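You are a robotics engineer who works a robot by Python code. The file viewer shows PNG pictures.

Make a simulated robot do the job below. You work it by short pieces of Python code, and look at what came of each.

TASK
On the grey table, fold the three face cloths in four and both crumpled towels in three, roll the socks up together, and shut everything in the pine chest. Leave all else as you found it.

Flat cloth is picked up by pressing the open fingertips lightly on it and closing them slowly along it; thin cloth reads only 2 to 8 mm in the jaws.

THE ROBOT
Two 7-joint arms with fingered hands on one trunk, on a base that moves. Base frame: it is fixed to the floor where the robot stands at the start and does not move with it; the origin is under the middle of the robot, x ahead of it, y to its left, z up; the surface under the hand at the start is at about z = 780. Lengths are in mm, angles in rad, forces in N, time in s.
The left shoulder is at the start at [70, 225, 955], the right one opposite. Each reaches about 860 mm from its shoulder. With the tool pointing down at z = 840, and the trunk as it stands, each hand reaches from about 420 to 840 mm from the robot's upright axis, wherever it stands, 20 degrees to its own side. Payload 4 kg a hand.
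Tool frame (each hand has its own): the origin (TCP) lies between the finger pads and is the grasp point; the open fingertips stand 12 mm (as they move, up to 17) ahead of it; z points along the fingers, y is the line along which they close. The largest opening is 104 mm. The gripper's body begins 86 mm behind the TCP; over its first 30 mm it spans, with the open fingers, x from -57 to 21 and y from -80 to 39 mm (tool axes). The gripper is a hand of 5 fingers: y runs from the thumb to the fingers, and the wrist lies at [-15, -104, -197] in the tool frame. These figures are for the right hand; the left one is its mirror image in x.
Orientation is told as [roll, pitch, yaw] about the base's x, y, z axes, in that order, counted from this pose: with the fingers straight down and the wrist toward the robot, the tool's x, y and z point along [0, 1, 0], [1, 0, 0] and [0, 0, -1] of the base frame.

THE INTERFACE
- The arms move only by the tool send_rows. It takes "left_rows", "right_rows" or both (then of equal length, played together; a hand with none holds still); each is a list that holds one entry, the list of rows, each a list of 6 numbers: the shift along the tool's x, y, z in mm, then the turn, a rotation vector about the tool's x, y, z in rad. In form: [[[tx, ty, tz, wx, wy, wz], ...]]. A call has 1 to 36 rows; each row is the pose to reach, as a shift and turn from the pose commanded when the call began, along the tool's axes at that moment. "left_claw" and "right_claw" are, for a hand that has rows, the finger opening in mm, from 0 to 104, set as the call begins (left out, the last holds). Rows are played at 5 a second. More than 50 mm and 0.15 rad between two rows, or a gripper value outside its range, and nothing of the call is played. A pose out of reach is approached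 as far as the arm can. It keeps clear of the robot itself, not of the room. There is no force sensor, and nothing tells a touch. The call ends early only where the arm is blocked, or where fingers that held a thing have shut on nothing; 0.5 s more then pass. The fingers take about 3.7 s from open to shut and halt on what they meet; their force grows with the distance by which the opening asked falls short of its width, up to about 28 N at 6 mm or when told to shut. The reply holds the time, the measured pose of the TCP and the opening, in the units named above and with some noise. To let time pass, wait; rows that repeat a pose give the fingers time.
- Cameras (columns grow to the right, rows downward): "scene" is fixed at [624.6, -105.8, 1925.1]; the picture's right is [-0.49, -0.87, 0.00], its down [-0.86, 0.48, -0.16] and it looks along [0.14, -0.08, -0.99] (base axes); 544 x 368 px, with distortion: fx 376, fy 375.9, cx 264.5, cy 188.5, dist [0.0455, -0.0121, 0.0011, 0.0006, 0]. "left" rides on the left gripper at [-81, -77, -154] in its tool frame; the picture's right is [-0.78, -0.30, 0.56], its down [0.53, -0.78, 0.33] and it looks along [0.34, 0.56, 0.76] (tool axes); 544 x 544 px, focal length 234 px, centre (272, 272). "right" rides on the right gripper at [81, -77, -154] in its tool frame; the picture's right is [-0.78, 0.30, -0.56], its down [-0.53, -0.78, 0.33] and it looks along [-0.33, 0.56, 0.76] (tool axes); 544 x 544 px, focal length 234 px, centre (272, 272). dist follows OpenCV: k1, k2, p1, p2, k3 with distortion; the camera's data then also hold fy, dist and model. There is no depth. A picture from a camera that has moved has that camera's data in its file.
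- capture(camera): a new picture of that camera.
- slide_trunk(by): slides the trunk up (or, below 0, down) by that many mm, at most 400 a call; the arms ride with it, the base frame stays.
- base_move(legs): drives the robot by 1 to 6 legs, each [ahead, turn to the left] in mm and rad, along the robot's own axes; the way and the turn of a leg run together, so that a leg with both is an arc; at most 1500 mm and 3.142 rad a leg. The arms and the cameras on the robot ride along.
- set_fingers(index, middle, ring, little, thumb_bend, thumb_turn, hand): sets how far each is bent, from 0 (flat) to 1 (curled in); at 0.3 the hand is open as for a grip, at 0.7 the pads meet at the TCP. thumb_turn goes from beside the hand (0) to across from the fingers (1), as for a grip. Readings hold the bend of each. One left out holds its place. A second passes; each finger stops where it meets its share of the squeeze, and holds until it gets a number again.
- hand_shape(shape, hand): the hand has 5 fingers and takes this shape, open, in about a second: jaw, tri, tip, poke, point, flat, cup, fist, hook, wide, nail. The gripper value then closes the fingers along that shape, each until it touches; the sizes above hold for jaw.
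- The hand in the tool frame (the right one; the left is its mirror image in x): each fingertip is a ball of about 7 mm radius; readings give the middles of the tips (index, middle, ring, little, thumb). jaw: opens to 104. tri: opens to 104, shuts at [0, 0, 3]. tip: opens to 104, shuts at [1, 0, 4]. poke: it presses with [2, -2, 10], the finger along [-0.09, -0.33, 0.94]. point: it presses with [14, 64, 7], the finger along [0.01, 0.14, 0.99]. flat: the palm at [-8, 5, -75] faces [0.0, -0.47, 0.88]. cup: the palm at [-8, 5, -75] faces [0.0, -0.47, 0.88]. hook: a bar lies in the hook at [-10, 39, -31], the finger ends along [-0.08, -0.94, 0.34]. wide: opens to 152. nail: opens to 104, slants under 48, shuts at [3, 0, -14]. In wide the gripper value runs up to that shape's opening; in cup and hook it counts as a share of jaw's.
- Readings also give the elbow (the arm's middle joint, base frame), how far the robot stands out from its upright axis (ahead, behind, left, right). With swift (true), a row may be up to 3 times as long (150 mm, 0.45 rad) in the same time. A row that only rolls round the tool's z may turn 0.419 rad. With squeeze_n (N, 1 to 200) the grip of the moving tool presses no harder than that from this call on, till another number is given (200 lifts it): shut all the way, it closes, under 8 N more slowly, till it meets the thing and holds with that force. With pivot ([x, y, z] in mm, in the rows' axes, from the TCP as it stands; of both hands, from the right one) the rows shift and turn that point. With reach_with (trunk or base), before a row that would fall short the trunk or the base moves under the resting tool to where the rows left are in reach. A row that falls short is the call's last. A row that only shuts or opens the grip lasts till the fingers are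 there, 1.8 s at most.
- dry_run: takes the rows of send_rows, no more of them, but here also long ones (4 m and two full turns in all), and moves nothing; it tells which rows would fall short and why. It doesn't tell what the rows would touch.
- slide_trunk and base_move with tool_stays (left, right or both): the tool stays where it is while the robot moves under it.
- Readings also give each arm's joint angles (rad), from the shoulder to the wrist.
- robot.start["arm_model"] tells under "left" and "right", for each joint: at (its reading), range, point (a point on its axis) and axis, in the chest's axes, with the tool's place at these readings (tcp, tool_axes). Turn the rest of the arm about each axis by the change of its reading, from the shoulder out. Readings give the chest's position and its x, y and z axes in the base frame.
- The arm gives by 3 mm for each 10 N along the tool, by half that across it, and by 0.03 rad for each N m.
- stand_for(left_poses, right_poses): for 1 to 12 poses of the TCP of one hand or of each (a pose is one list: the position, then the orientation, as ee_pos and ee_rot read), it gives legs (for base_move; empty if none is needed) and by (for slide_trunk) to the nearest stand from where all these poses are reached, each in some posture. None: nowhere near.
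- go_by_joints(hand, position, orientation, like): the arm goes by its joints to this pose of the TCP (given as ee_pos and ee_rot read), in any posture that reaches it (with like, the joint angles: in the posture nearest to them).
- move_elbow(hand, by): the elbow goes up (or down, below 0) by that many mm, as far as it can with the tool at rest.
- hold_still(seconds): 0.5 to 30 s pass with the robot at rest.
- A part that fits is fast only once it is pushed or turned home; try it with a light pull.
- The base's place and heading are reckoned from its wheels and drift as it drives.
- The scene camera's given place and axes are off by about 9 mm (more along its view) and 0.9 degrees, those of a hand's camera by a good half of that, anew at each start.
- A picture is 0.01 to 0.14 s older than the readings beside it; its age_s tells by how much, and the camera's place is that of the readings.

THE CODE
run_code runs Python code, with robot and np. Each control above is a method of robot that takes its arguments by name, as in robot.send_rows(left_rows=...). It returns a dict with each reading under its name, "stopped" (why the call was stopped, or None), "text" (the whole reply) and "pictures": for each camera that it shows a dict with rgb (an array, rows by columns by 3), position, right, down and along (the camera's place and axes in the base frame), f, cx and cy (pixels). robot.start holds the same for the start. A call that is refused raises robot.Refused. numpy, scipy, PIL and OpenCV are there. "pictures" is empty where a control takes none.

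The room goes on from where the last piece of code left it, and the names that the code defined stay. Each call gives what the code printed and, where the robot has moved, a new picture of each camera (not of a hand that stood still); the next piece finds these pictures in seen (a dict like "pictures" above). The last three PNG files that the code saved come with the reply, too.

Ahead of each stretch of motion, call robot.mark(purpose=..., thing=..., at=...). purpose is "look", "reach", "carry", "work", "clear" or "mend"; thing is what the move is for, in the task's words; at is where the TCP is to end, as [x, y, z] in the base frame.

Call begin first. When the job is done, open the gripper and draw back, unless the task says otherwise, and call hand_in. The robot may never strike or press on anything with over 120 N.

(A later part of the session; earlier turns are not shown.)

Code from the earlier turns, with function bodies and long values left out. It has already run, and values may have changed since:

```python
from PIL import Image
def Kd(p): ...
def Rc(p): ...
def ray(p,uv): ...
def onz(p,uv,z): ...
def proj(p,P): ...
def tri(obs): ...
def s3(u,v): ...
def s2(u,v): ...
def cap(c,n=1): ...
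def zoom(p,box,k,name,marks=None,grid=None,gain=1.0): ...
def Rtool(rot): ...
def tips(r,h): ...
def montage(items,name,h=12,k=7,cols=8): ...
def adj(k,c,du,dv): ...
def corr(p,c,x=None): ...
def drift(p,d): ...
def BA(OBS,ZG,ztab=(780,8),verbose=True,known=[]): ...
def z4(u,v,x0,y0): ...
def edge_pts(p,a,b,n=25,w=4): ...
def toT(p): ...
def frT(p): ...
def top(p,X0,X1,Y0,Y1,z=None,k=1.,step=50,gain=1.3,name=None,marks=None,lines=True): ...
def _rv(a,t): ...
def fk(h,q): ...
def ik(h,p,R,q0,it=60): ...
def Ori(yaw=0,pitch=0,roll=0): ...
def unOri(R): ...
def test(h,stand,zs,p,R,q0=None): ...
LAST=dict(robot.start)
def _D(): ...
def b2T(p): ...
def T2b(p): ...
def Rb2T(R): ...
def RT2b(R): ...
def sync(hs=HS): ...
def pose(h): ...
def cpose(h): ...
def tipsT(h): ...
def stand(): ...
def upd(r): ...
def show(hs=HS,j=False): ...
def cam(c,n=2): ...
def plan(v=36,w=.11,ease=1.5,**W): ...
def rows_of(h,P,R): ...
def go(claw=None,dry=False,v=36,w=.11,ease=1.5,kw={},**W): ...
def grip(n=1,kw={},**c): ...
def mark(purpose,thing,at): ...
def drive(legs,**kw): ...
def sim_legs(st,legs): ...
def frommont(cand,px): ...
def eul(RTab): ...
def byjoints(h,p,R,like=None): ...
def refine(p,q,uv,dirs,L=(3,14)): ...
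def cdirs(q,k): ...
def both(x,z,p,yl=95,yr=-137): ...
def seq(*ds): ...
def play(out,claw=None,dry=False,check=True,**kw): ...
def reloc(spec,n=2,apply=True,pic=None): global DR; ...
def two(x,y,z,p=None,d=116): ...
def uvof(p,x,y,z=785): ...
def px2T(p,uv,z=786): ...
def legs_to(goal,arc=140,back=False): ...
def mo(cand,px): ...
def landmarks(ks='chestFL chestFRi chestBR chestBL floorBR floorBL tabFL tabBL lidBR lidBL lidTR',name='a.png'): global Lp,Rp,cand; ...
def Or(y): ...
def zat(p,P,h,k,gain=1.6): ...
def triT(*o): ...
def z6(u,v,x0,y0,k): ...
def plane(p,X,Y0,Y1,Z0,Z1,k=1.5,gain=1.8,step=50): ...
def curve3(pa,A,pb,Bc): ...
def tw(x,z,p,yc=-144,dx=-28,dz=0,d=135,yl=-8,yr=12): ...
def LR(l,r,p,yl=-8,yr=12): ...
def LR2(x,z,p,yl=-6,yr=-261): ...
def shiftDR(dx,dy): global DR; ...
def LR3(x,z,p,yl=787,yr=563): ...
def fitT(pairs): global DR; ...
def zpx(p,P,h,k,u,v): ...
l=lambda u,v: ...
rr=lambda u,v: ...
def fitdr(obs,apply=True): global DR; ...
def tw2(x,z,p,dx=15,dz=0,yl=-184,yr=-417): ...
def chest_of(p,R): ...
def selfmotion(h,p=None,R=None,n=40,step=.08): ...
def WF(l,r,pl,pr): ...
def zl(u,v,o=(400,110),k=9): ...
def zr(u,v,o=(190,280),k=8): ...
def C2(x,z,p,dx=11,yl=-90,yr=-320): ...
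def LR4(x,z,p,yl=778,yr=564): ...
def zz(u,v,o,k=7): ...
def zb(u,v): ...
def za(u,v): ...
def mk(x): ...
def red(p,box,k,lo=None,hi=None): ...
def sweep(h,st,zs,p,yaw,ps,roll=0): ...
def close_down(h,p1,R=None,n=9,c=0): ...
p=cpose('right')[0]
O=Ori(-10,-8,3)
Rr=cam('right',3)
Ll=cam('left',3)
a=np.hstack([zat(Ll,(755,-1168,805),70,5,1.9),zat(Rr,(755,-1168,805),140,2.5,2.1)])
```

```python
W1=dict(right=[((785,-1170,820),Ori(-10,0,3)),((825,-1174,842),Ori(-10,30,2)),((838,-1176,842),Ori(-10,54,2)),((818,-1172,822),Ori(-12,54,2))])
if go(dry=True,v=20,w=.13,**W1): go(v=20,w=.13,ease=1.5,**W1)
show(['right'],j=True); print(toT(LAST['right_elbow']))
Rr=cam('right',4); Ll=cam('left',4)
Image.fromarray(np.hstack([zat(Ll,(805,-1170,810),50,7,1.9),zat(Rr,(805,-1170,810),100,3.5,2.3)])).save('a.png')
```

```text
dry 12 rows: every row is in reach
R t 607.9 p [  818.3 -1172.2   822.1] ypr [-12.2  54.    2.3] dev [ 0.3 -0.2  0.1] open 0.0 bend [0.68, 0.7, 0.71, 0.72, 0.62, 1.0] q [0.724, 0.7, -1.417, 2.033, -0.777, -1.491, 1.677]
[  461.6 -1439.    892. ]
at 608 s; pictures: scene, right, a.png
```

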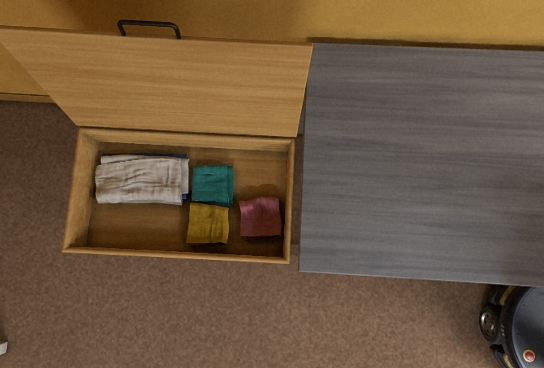

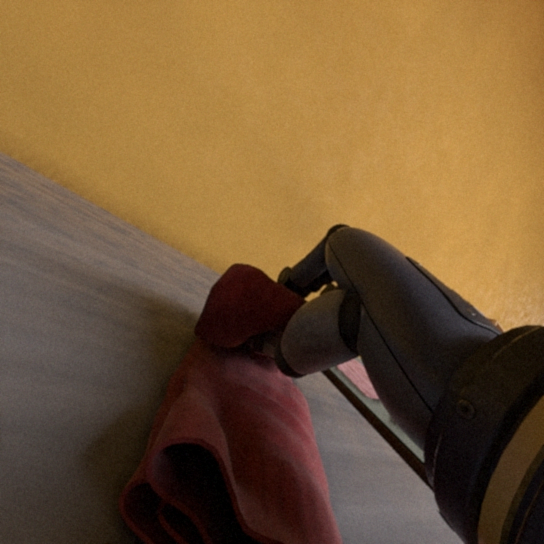

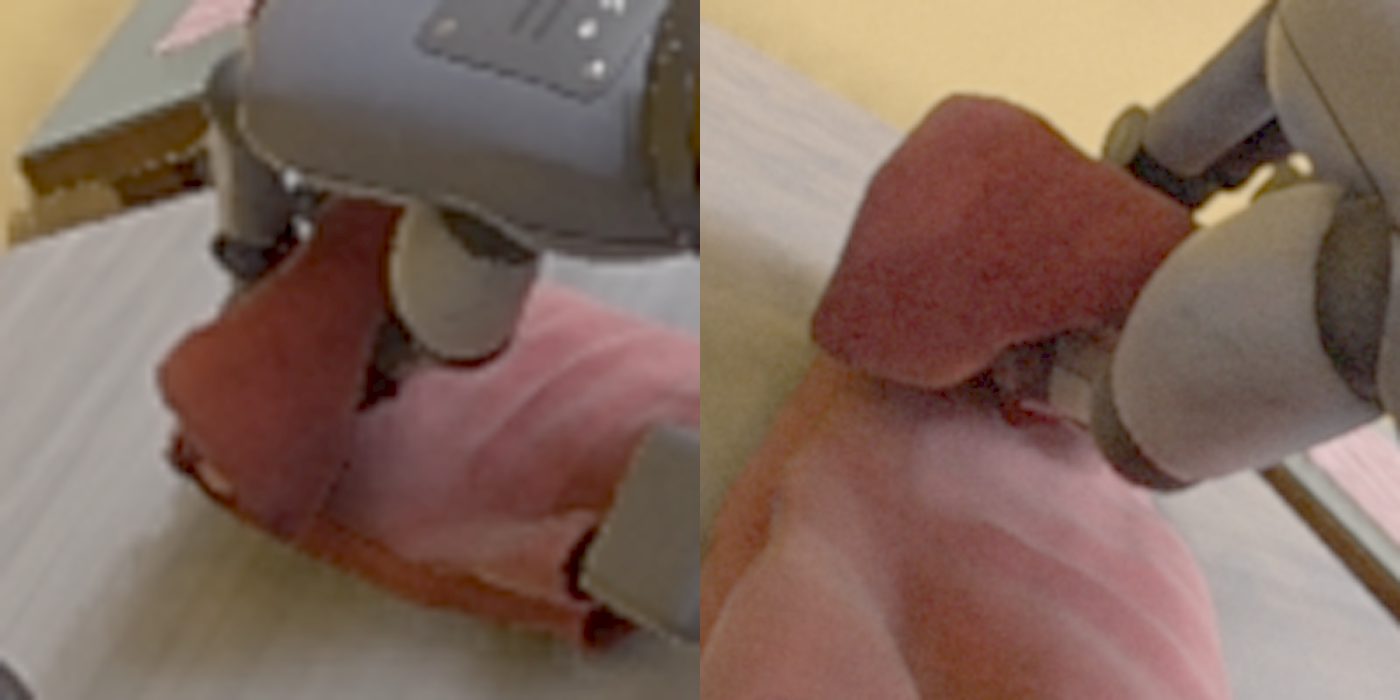

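```python
go(claw=dict(right=36),v=3,ease=.3,right=[((812,-1171,825),None)])
go(v=14,ease=1,right=[((770,-1163,826),Ori(-11,52,2))])
Ll=cam('left',3); a=zat(Ll,(790,-1165,810),50,7,1.9)
go(v=24,w=.14,ease=1.5,right=[((762,-1162,860),Ori(-8,40,2)),((800,-1170,885),Ori(-8,10,2)),((805,-1170,880),Ori(-12,-12,2))])
show(['right'],j=True); print(toT(LAST['right_elbow']))
Rr=cam('right',6); Ll=cam('left',6)
Image.fromarray(np.hstack([a,zat(Ll,(790,-1165,810),50,7,1.9)])).save('a.png')
Image.fromarray(zat(Rr,(770,-1160,805),100,4.5,2.1)).save('c.png')
top(Rr,560,900,-1320,-1020,z=800,k=2.2,step=50,gain=1.9,name='b.png')
```

```text
R t 613.3 p [  804.8 -1169.4   880.2] ypr [-12.1 -12.3   2.2] dev [-0.2  0.6  0.2] open 37.7 bend [0.56, 0.56, 0.57, 0.56, 0.55, 1.0] q [1.082, 0.583, -0.906, 1.841, 0.836, -1.824, 1.126]
[  540.  -1411.2   966. ]
at 613 s; pictures: scene, right, a.png, c.png, b.png
```

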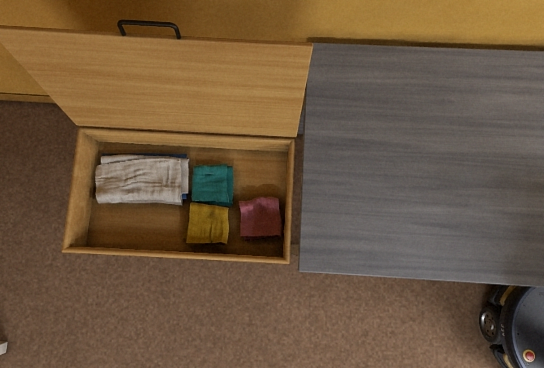

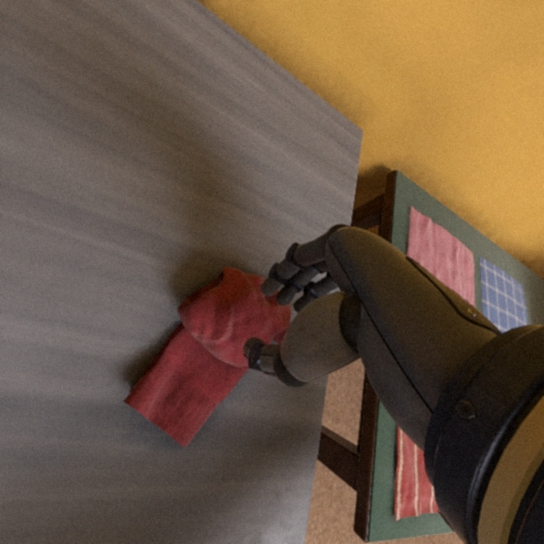

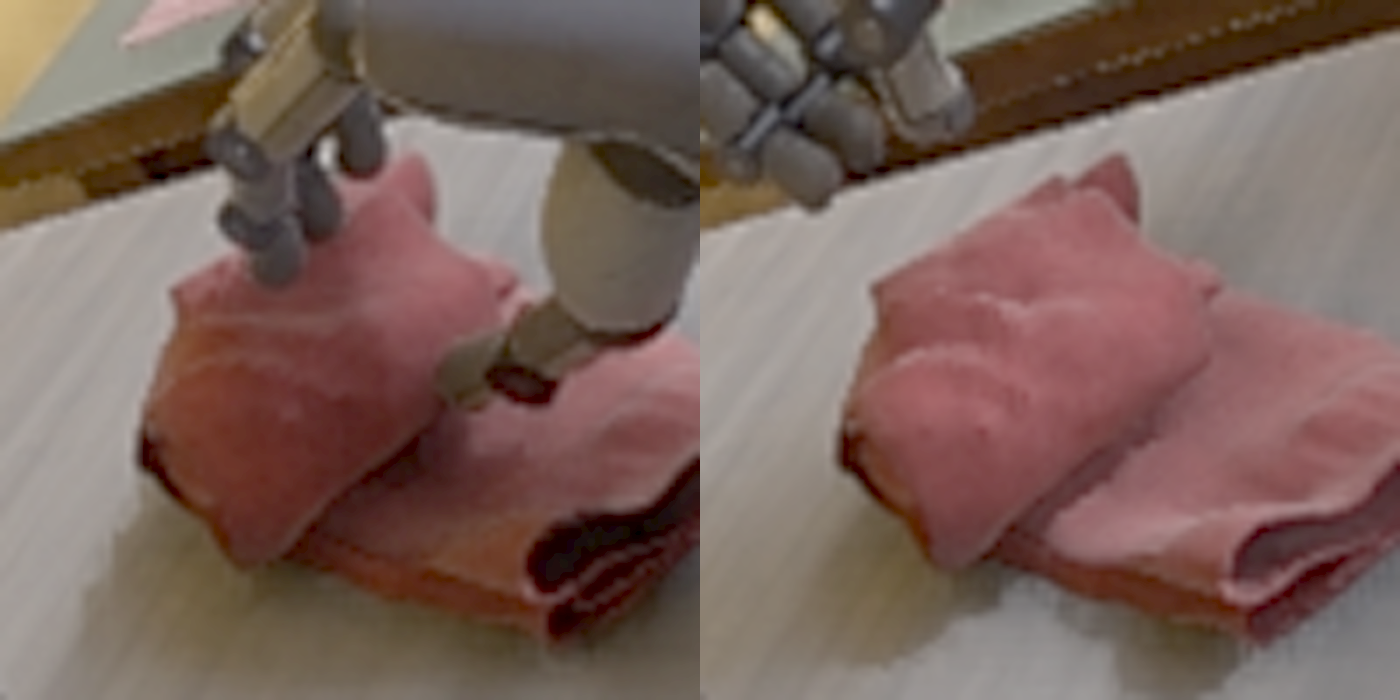

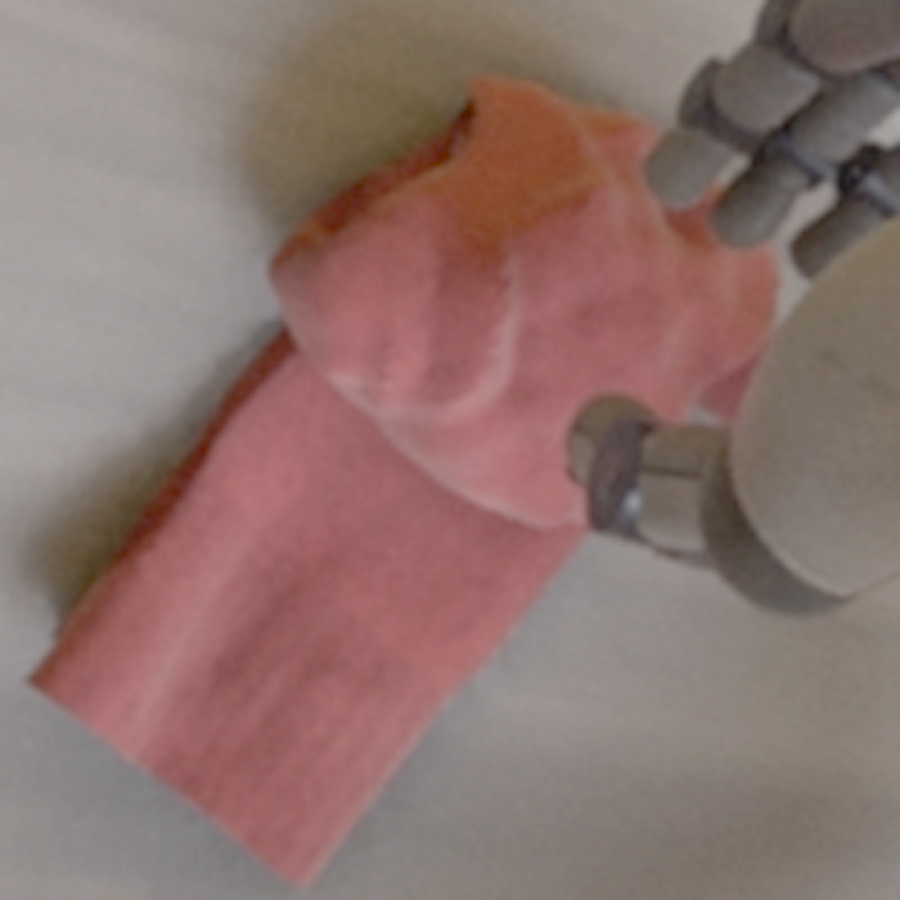

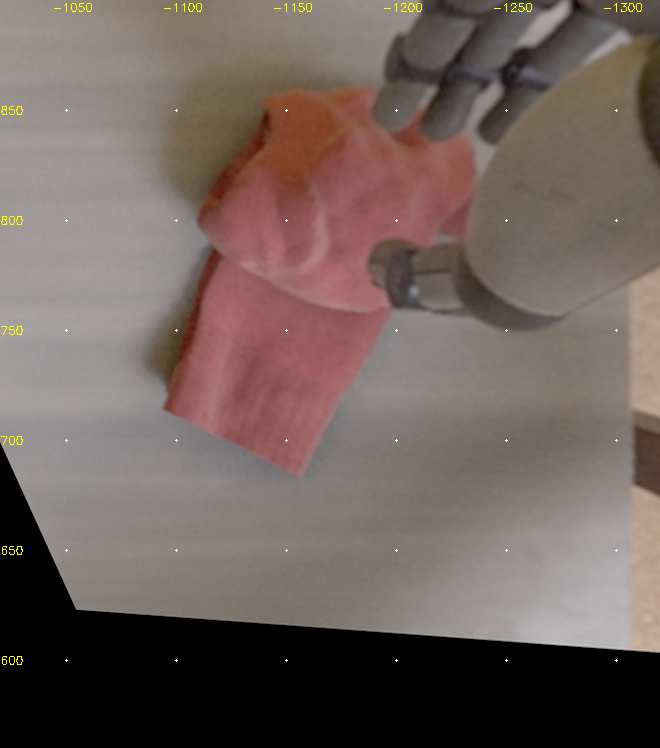

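```python
def zp(p,P,h,k,u,v): # pixel of a zat picture
    c=proj(p,frT(P)); return np.array([int(c[0])-h+u/k-.5,int(c[1])-h+v/k-.5])
print('front-left',triT((Ll,zp(Ll,(790,-1165,810),50,7,940-700,565)),(Rr,zp(Rr,(770,-1160,805),100,4.5,270,272))))
print('rear-left',triT((Ll,zp(Ll,(790,-1165,810),50,7,872-700,290)),(Rr,zp(Rr,(770,-1160,805),100,4.5,475,78))))
print('wrinkle',triT((Ll,zp(Ll,(790,-1165,810),50,7,965-700,350)),(Rr,zp(Rr,(770,-1160,805),100,4.5,505,345))))
print('cuff',triT((Ll,zp(Ll,(790,-1165,810),50,7,1232-700,575)),(Rr,zp(Rr,(770,-1160,805),100,4.5,30,682))))
mark('work','socks',(834,-1173,760))
upd(robot.hand_shape(shape='flat',hand='right'))
print(LAST['right_fingertips'])
drive([(-130,0)]); robot.hold_still(seconds=.5) if False else None
show(j=True)
```

```text
front-left (array([  799.2, -1108.4,   799.4]), [1.3, 2.1])
rear-left (array([  830.3, -1142.4,   847.3]), [9.6, 17.9])
wrinkle (array([  796.9, -1153.6,   828.4]), [2.8, 4.8])
cuff (array([  714.6, -1095.3,   804.2]), [0.8, 1.3])
[[10.7, 91.8, -19.6], [-11.2, 99.1, -13.1], [-31.4, 91.5, -18.5], [-53.6, 71.3, -30.3], [46.8, 52.8, -45.4]]
stand [  131.1 -1019.2    -0.3]
L t 615.8 p [ 540.7 -944.3  890.4] ypr [-44.9  20.2  -4.1] dev [0. 0. 0.] open 50.3 bend [0.51, 0.51, 0.51, 0.51, 0.5, 1.0] q [0.456, 0.777, -0.534, 2.47, 0.852, -1.176, 0.368]
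R t 615.8 p [  676.2 -1169.1   881. ] ypr [-12.1 -12.1   2.2] dev [0. 0. 0.] open 0.0 bend [0.0, 0.01, 0.0, 0.0, 0.71, 0.0] q [1.082, 0.585, -0.906, 1.843, 0.834, -1.822, 1.126]
at 616 s; pictures: scene, right, left
```

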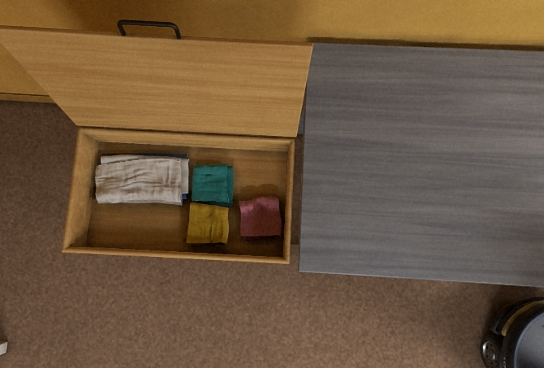

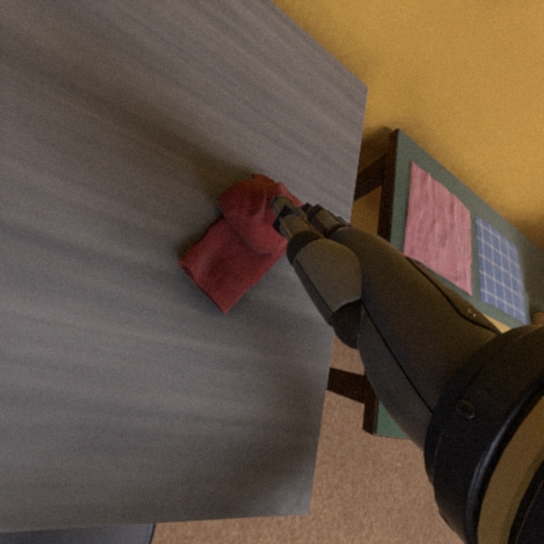

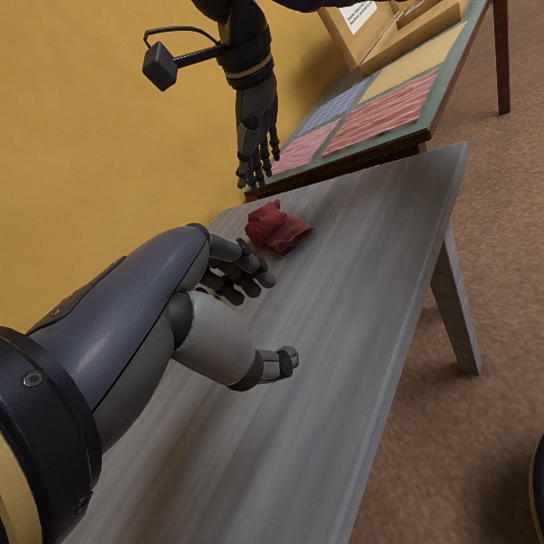

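```python
sync()
PS=-21; fw=np.array([np.cos(np.radians(PS)),np.sin(np.radians(PS)),0]); lf=np.array([-fw[1],fw[0],0]); OF=Ori(PS,36.6,0)
def palmTCP(c,z): return np.array([c[0],c[1],z])-OF@np.array([-12,5,-75.])
Rr=cam('right',4); top(Rr,560,900,-1320,-1020,z=805,k=2.2,step=50,gain=1.9,name='b.png')
c0=np.array([812,-1172,0.])-10*fw
print(palmTCP(c0,838))
W1=dict(right=[(palmTCP(c0-50*fw,885),Ori(PS+4,25,0)),(palmTCP(c0,856),OF),(palmTCP(c0,836),OF)],left=[((660,-925,885),None),((760,-915,870),None),((800,-925,860),Ori(-68,38,-4))])
if go(dry=True,v=26,w=.13,**W1): go(v=26,w=.13,ease=2,**W1)
show(j=True); print(toT(LAST['right_elbow']),tipsT('right').round())
Rr=cam('right',4); Ll=cam('left',6)
Image.fromarray(np.hstack([zat(Ll,(790,-1160,815),70,5,1.9),zat(Rr,(800,-1165,810),100,3.5,2.3)])).save('a.png')
```

```text
[  845.  -1171.8   774.8]
dry 13 rows: every row is in reach
L t 619.0 p [ 800.7 -925.5  858.8] ypr [-68.   37.9  -4.2] dev [ 0.7 -0.5 -1.2] open 50.3 bend [0.51, 0.51, 0.51, 0.51, 0.5, 1.0] q [0.869, 0.391, -0.483, 1.066, 1.798, -1.134, -1.147]
R t 619.0 p [  846.1 -1171.8   771.8] ypr [-20.9  36.5   0.1] dev [ 1.1 -0.  -1. ] open 0.0 bend [0.0, 0.01, 0.0, 0.0, 0.71, 0.0] q [0.937, 0.386, -1.283, 1.377, -0.302, -1.276, 1.581]
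[  412.  -1347.2   907. ] [[  908. -1183.   849.]
 [  909. -1208.   849.]
 [  895. -1226.   850.]
 [  863. -1237.   846.]
 [  876. -1141.   843.]]
at 619 s; pictures: scene, right, left, b.png, a.png
```

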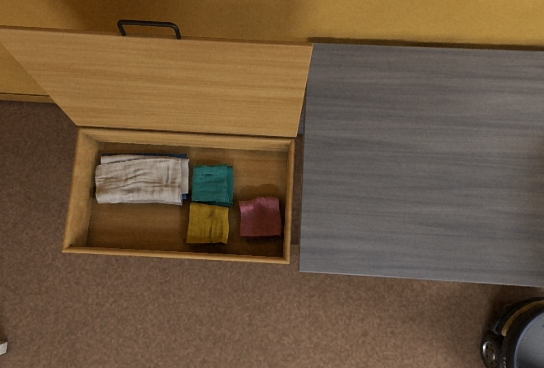

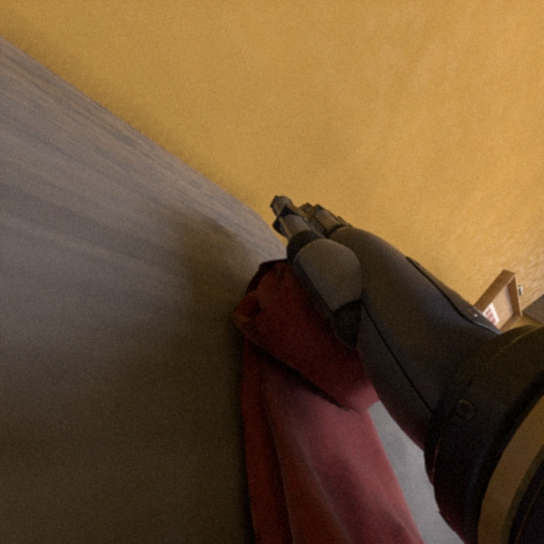

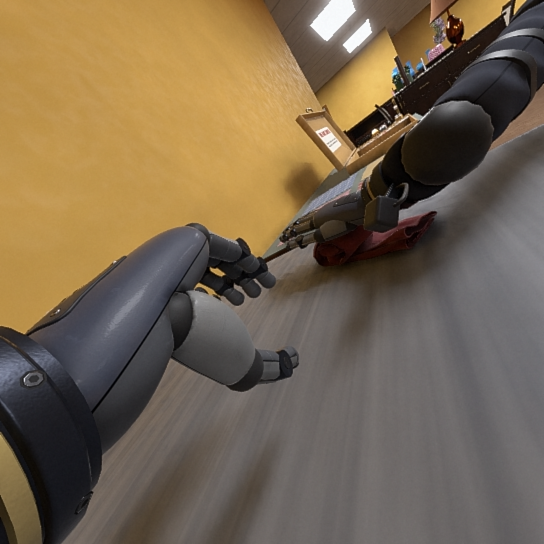

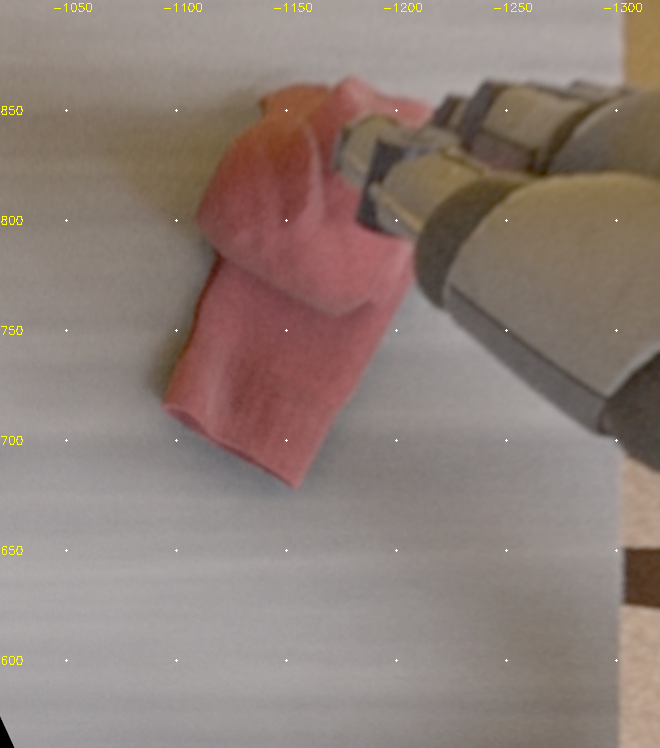

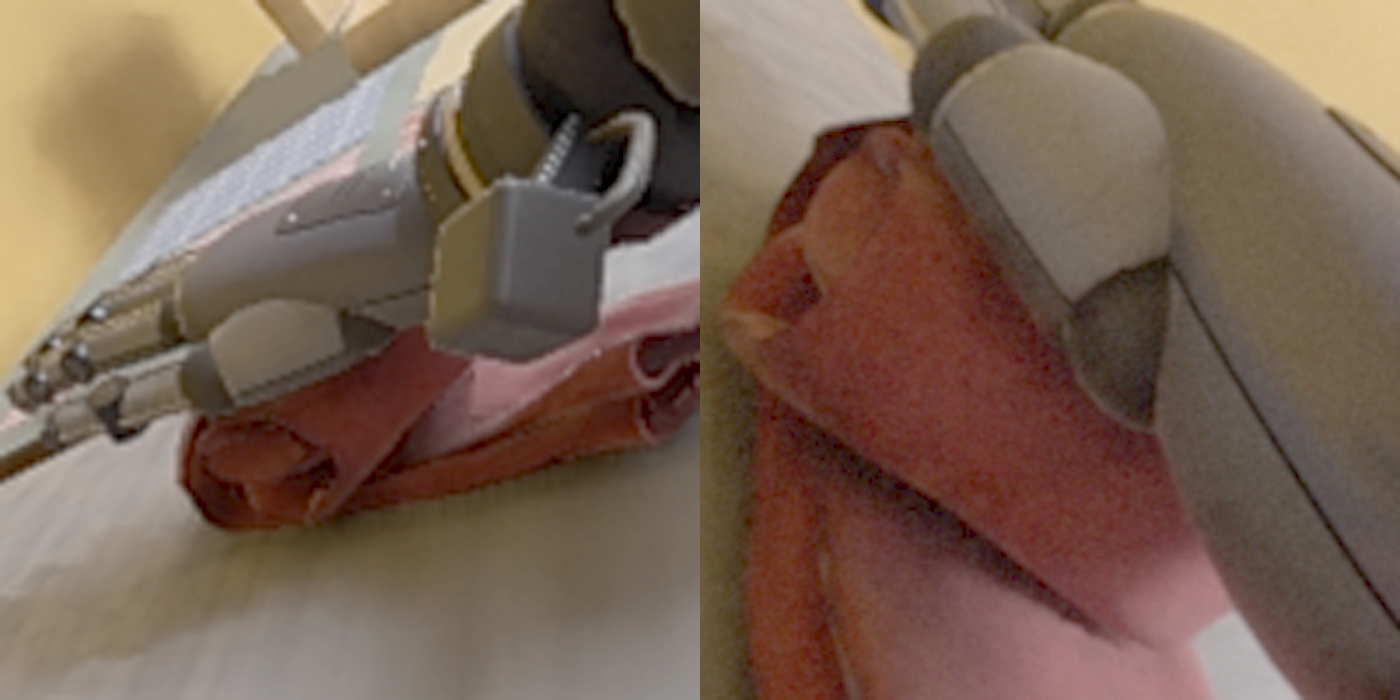

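```python
OF=Ori(PS,34,0)
mark('work','socks',palmTCP(c0-200*fw,832))
go(v=16,ease=1.5,right=[(palmTCP(c0-15*fw,832),OF),(palmTCP(c0-80*fw,832),OF)])
show(['right'],j=True); print(toT(LAST['right_elbow']),tipsT('right').round())
Rr=cam('right',4); Ll=cam('left',6)
Image.fromarray(np.hstack([zat(Ll,(770,-1150,815),70,5,1.9),zat(Rr,(770,-1155,810),100,3.5,2.3)])).save('a.png')
```

```text
R t 620.8 p [  768.3 -1141.7   766.2] ypr [-20.8  34.    0. ] dev [ 0.8  0.3 -0.8] open 0.0 bend [0.0, 0.01, 0.0, 0.0, 0.71, 0.0] q [0.85, 0.419, -1.304, 1.646, -0.319, -1.499, 1.562]
[  392.5 -1357.4   888. ] [[  834. -1154.   841.]
 [  835. -1179.   841.]
 [  820. -1197.   841.]
 [  789. -1208.   839.]
 [  802. -1112.   837.]]
at 621 s; pictures: scene, right, a.png
```

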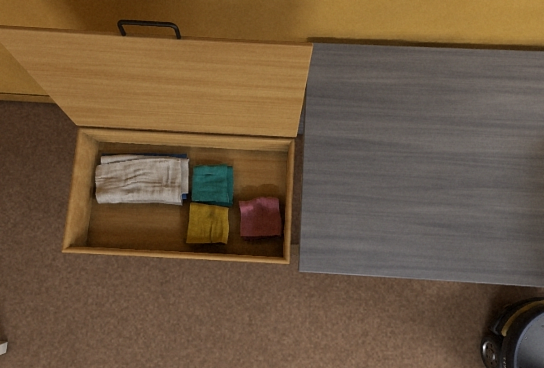

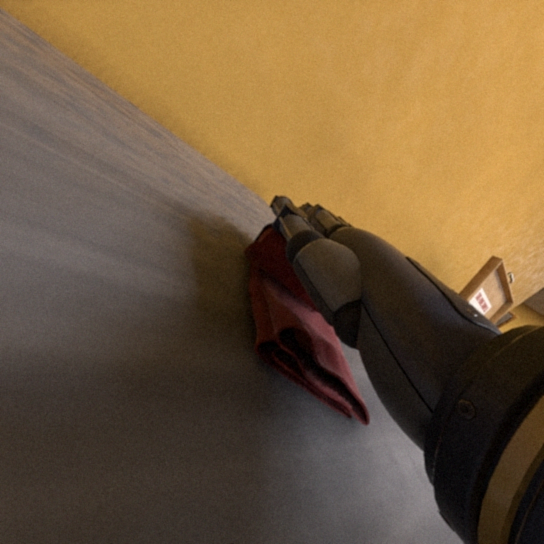

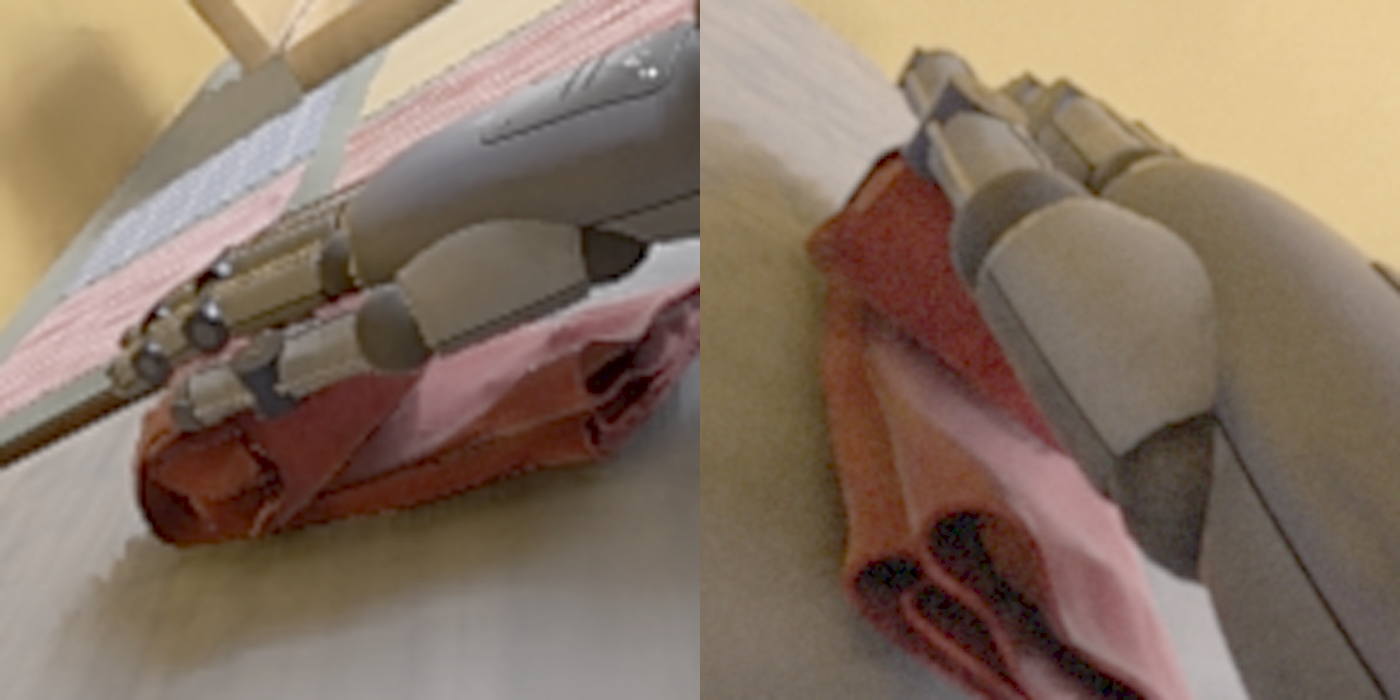

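```python
L0=Ll
mark('mend','socks',palmTCP(c0-80*fw,821))
go(v=26,ease=1.5,right=[(palmTCP(c0-65*fw,845),OF),(palmTCP(c0+0*fw,843),OF),(palmTCP(c0+5*fw,822),OF)])
Ll=cam('left',3); a=zat(Ll,(770,-1150,815),70,5,1.9); show(['right'])
go(v=14,ease=1.5,right=[(palmTCP(c0-20*fw,820),OF),(palmTCP(c0-70*fw,820),OF)])
show(['right'],j=True); print(toT(LAST['right_elbow']),tipsT('right').round())
Rr=cam('right',4); Ll=cam('left',6)
Image.fromarray(np.hstack([a,zat(Ll,(770,-1150,815),70,5,1.9)])).save('a.png')
```

```text
R t 622.4 p [  847.7 -1172.6   755.9] ypr [-20.8  33.9  -0. ] dev [ 0.7 -0.  -1.1] open 0.0 bend [0.0, 0.01, 0.0, 0.0, 0.71, 0.0]
R t 624.2 p [  777.4 -1145.4   754.3] ypr [-20.8  34.    0. ] dev [ 0.5  0.3 -0.7] open 0.0 bend [0.0, 0.01, 0.0, 0.0, 0.71, 0.0] q [0.845, 0.412, -1.306, 1.592, -0.328, -1.456, 1.583]
[  391.4 -1355.7   887. ] [[  843. -1158.   829.]
 [  844. -1183.   829.]
 [  829. -1200.   829.]
 [  798. -1211.   827.]
 [  811. -1115.   825.]]
at 624 s; pictures: scene, right, a.png
```

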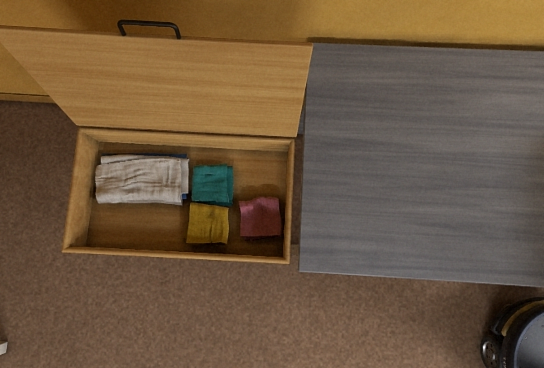

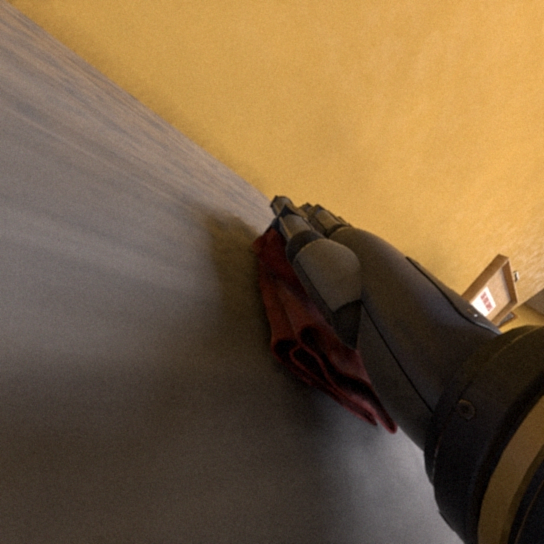

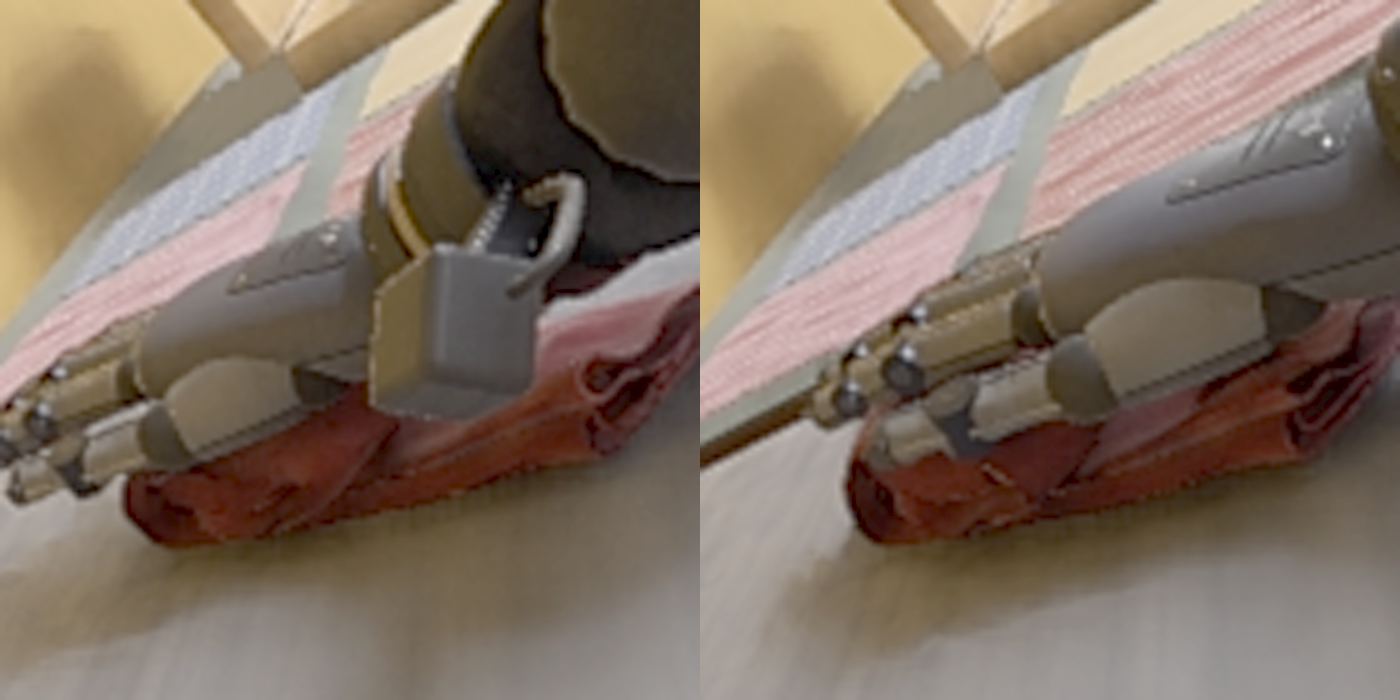

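```python
mark('reach','socks',(815,-1168,870))
go(v=28,w=.13,ease=1.5,right=[(palmTCP(c0-85*fw,860),OF),((790,-1160,878),Ori(-16,12,1))])
upd(robot.hand_shape(shape='jaw',hand='right'))
go(v=20,w=.14,ease=1.5,claw=dict(right=88),right=[((812,-1166,872),Ori(-16,-26,3))])
show(['right'],j=True); print(toT(LAST['right_elbow']))
Rr=cam('right',6); Ll=cam('left',6)
Image.fromarray(np.hstack([zat(Ll,(770,-1150,815),70,5,1.9),zat(Rr,(780,-1160,805),100,3.5,2.1)])).save('a.png')
top(Rr,620,900,-1300,-1040,z=803,k=2.6,step=50,gain=1.9,name='b.png')
```

```text
R t 628.8 p [  812.7 -1165.8   871.2] ypr [-15.8 -26.1   3.1] dev [ 0.7  0.2 -0.8] open 89.1 bend [0.35, 0.36, 0.36, 0.36, 0.38, 0.98] q [1.323, 0.215, -0.864, 0.831, 0.84, -1.674, 0.719]
[  475.9 -1296.6  1020. ]
at 629 s; pictures: scene, right, a.png, b.png
```

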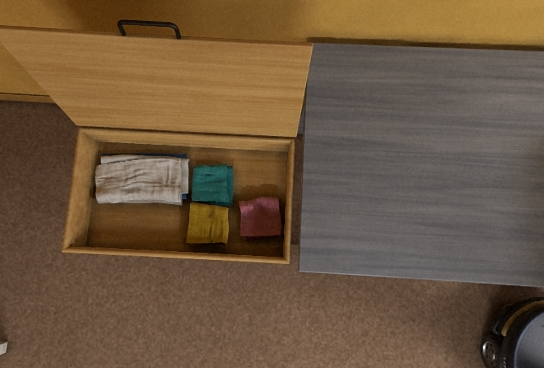

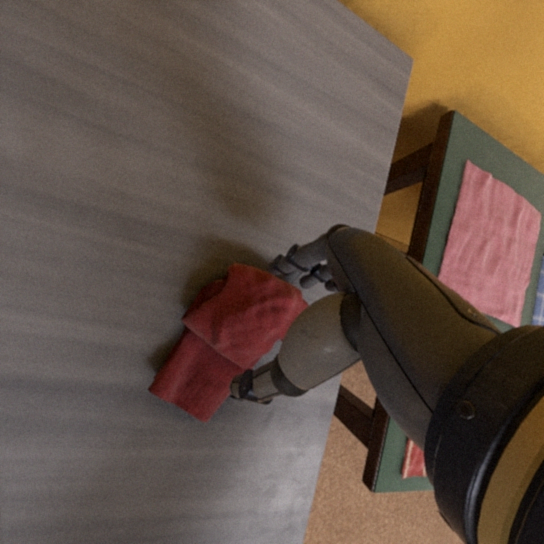

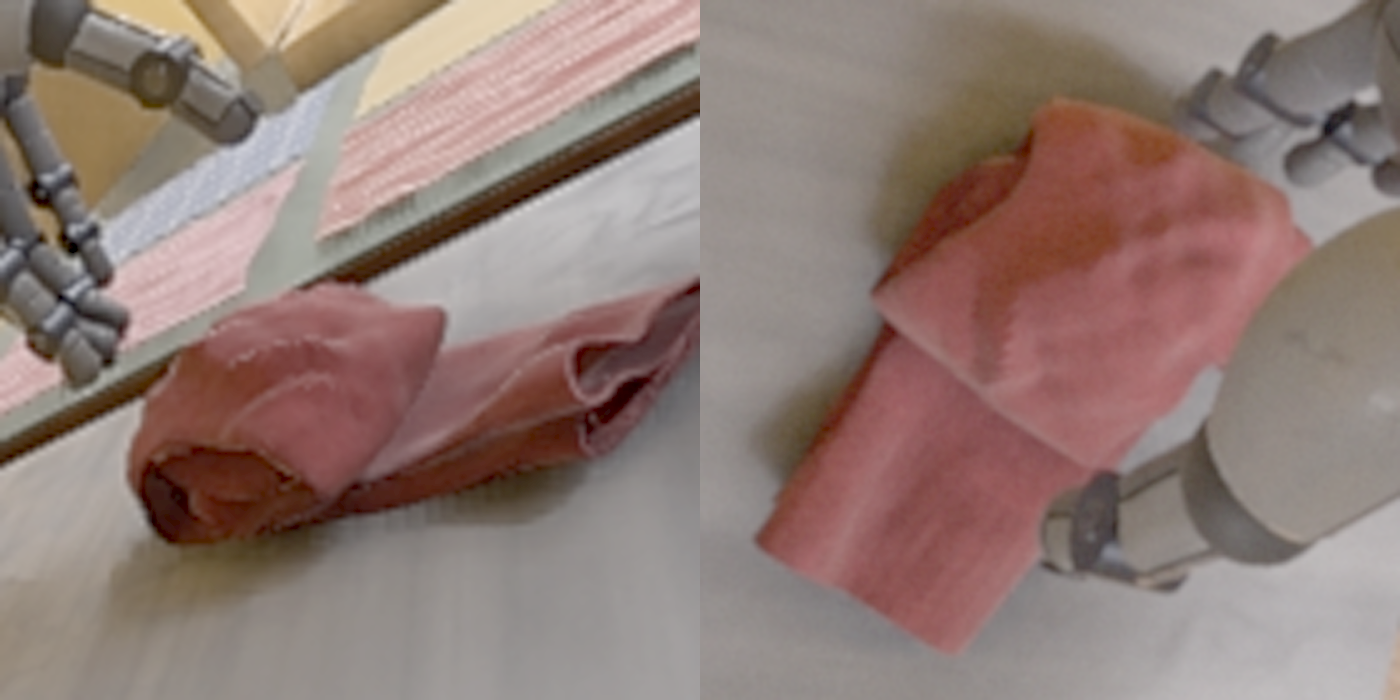

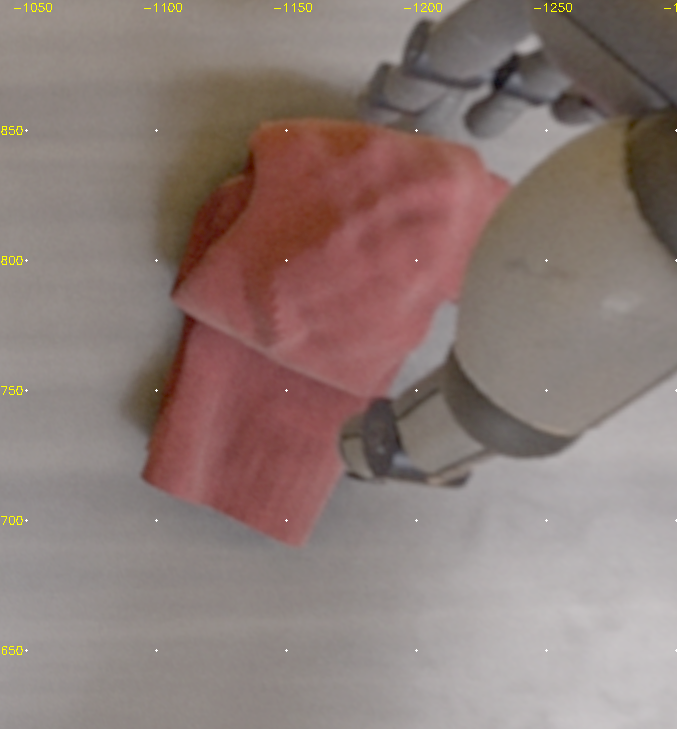

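```python
O=Ori(-16,-22,3)
go(v=20,ease=1.5,claw=dict(right=96),right=[((812,-1159,845),O),((812,-1159,813.5),O)]); show(['right']); print(tipsT('right')[[0,1,2,4]].round())
mark('work','socks',(800,-1155,824))
close_down('right',(815,-1160,802),n=13,c=14); show(['right']); print(tipsT('right')[[0,1,2,4]].round())
Rr=cam('right',3); Ll=cam('left',3); a=np.hstack([zat(Ll,(790,-1155,815),70,5,1.9),zat(Rr,(800,-1160,805),140,2.5,2.1)])
W1=dict(right=[((820,-1162,818),Ori(-17,-8,3)),((822,-1163,836),Ori(-19,28,2)),((815,-1160,838),Ori(-21,55,2)),((795,-1152,825),Ori(-22,56,2))])
if go(dry=True,v=20,w=.13,**W1): go(v=20,w=.13,ease=1.5,**W1)
show(['right'],j=True); print(toT(LAST['right_elbow']))
Rr=cam('right',4); Ll=cam('left',4)
Image.fromarray(np.vstack([a,np.hstack([zat(Ll,(790,-1155,815),70,5,1.9),zat(Rr,(790,-1155,810),100,3.5,2.3)])])).save('a.png')
```

```text
R t 630.1 p [  813.4 -1159.    813.1] ypr [-15.9 -22.2   3.2] dev [ 1.4 -0.  -0.4] open 95.2 bend [0.34, 0.33, 0.33, 0.33, 0.34, 0.98]
[[  859. -1165.   789.]
 [  858. -1182.   788.]
 [  855. -1199.   791.]
 [  764. -1145.   832.]]
R t 634.7 p [  815.9 -1160.2   802.8] ypr [-16.  -22.2   3.2] dev [ 0.9 -0.2  0.8] open 10.2 bend [0.65, 0.66, 0.7, 0.7, 0.64, 1.0]
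[[  828. -1158.   794.]
 [  821. -1173.   792.]
 [  813. -1188.   799.]
 [  799. -1154.   806.]]
dry 14 rows: every row is in reach
R t 638.0 p [  795.5 -1151.6   825. ] ypr [-22.  56.   2.] dev [0.5 0.4 0. ] open 10.2 bend [0.65, 0.66, 0.7, 0.7, 0.65, 1.0] q [0.838, 0.415, -1.333, 1.59, -0.723, -1.475, 1.672]
[  389.2 -1355.9   884. ]
at 638 s; pictures: scene, right, a.png
```

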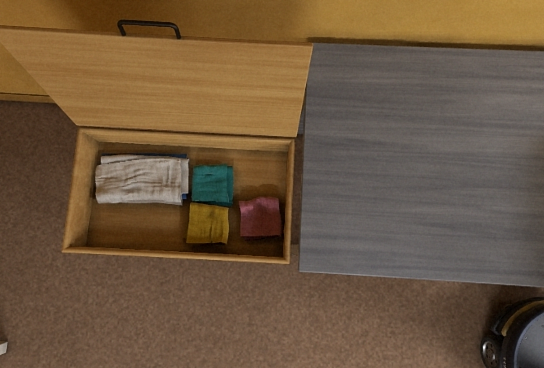

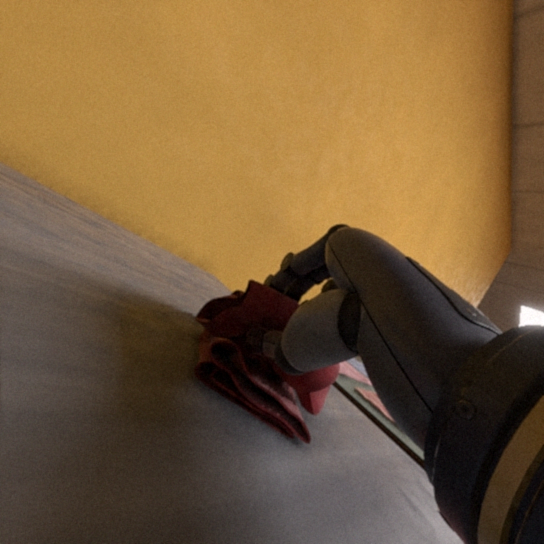

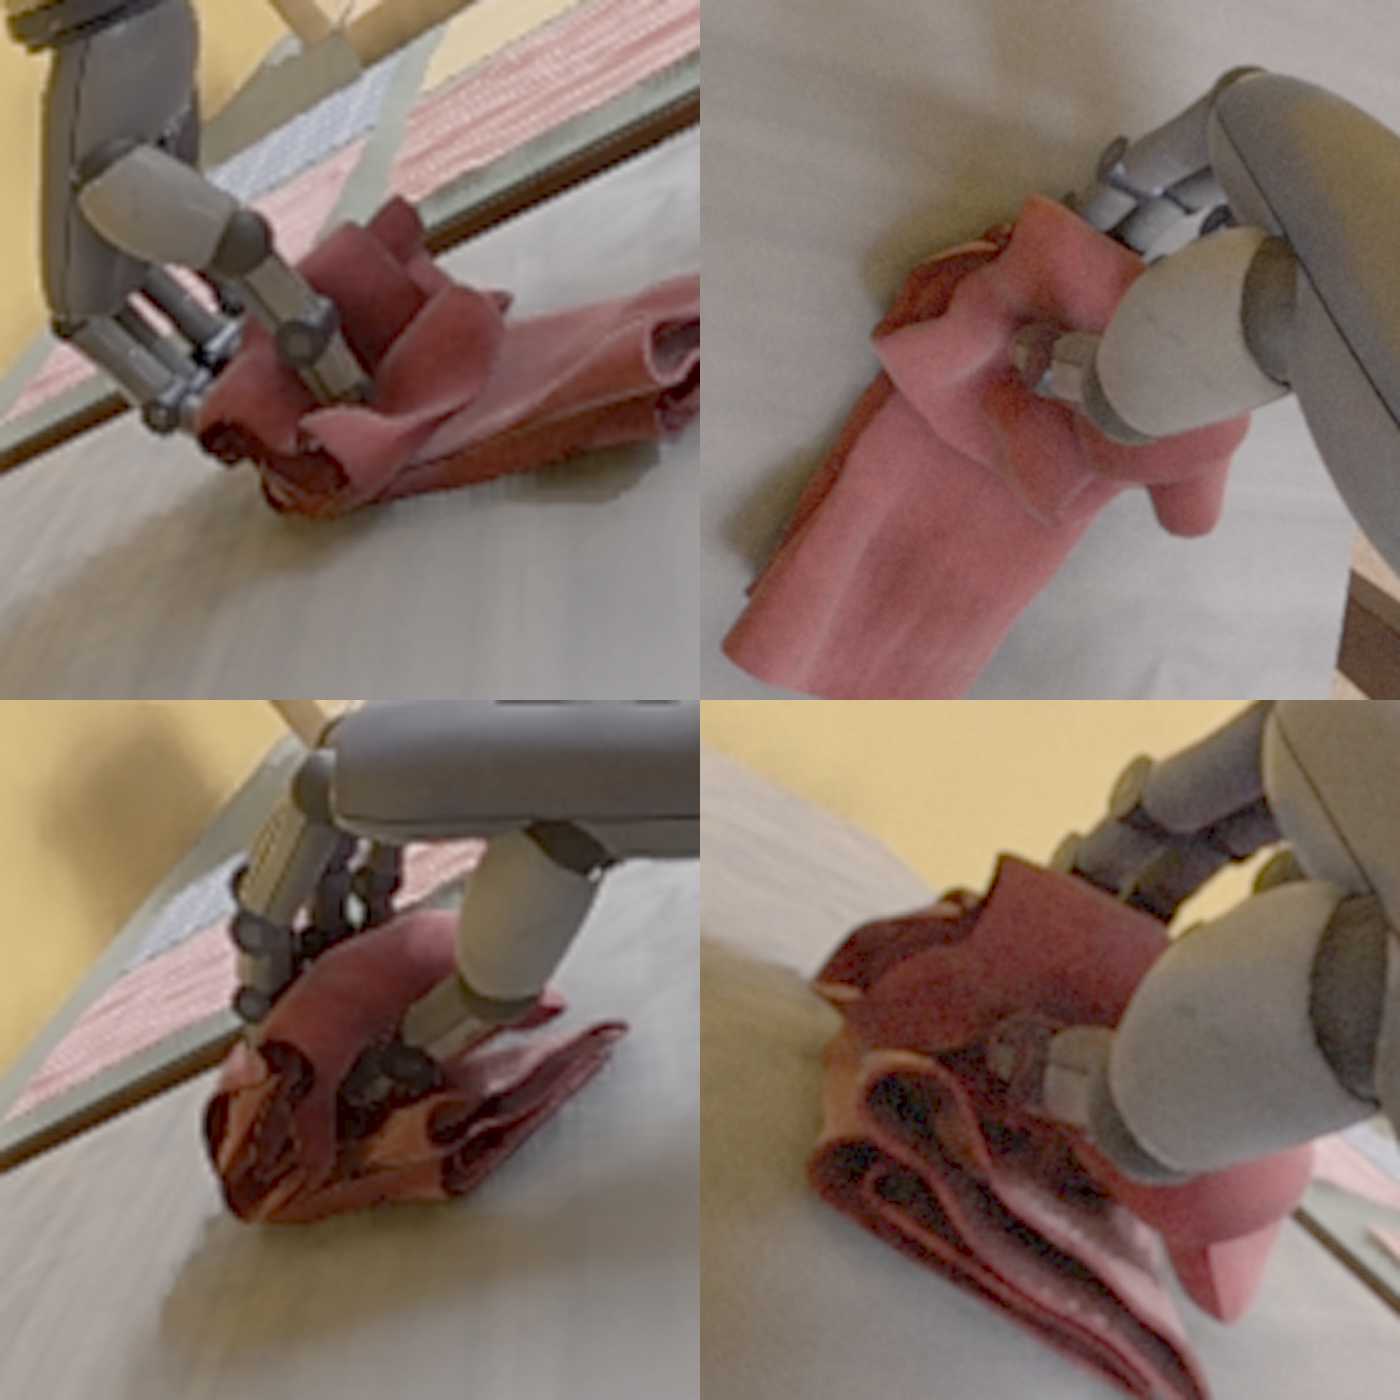

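```python
p=cpose('right')[0]
go(v=10,ease=1,right=[(p-16*fw+[0,0,2],None)])
go(claw=dict(right=36),v=3,ease=.3,right=[(p-22*fw+[0,0,5],None)])
go(v=14,ease=1,right=[(p-48*fw+[0,0,4],None),(p-66*fw+[0,0,-2],Ori(-21,54,2))])
Ll=cam('left',3); a=zat(Ll,(770,-1150,815),70,5,1.9)
go(v=24,w=.14,ease=1.5,right=[(p-72*fw+[0,0,38],Ori(-18,40,2)),((765,-1148,885),Ori(-16,5,2)),((778,-1148,880),Ori(-18,-20,2))])
show(['right'],j=True); print(toT(LAST['right_elbow']))
Rr=cam('right',6); Ll=cam('left',6)
Image.fromarray(np.hstack([a,zat(Ll,(770,-1150,815),70,5,1.9)])).save('a.png')
Image.fromarray(zat(Rr,(770,-1150,805),90,5,2.1)).save('c.png')
top(Rr,620,900,-1300,-1040,z=805,k=2.6,step=50,gain=1.9,name='b.png')
```

```text
R t 648.7 p [  778.7 -1147.8   878.9] ypr [-17.8 -20.3   2. ] dev [ 0.7  0.2 -1.1] open 35.0 bend [0.56, 0.56, 0.56, 0.56, 0.56, 1.0] q [1.175, 0.25, -0.754, 1.199, 0.667, -1.81, 0.874]
[  460.7 -1310.    978. ]
at 649 s; pictures: scene, right, a.png, c.png, b.png
```

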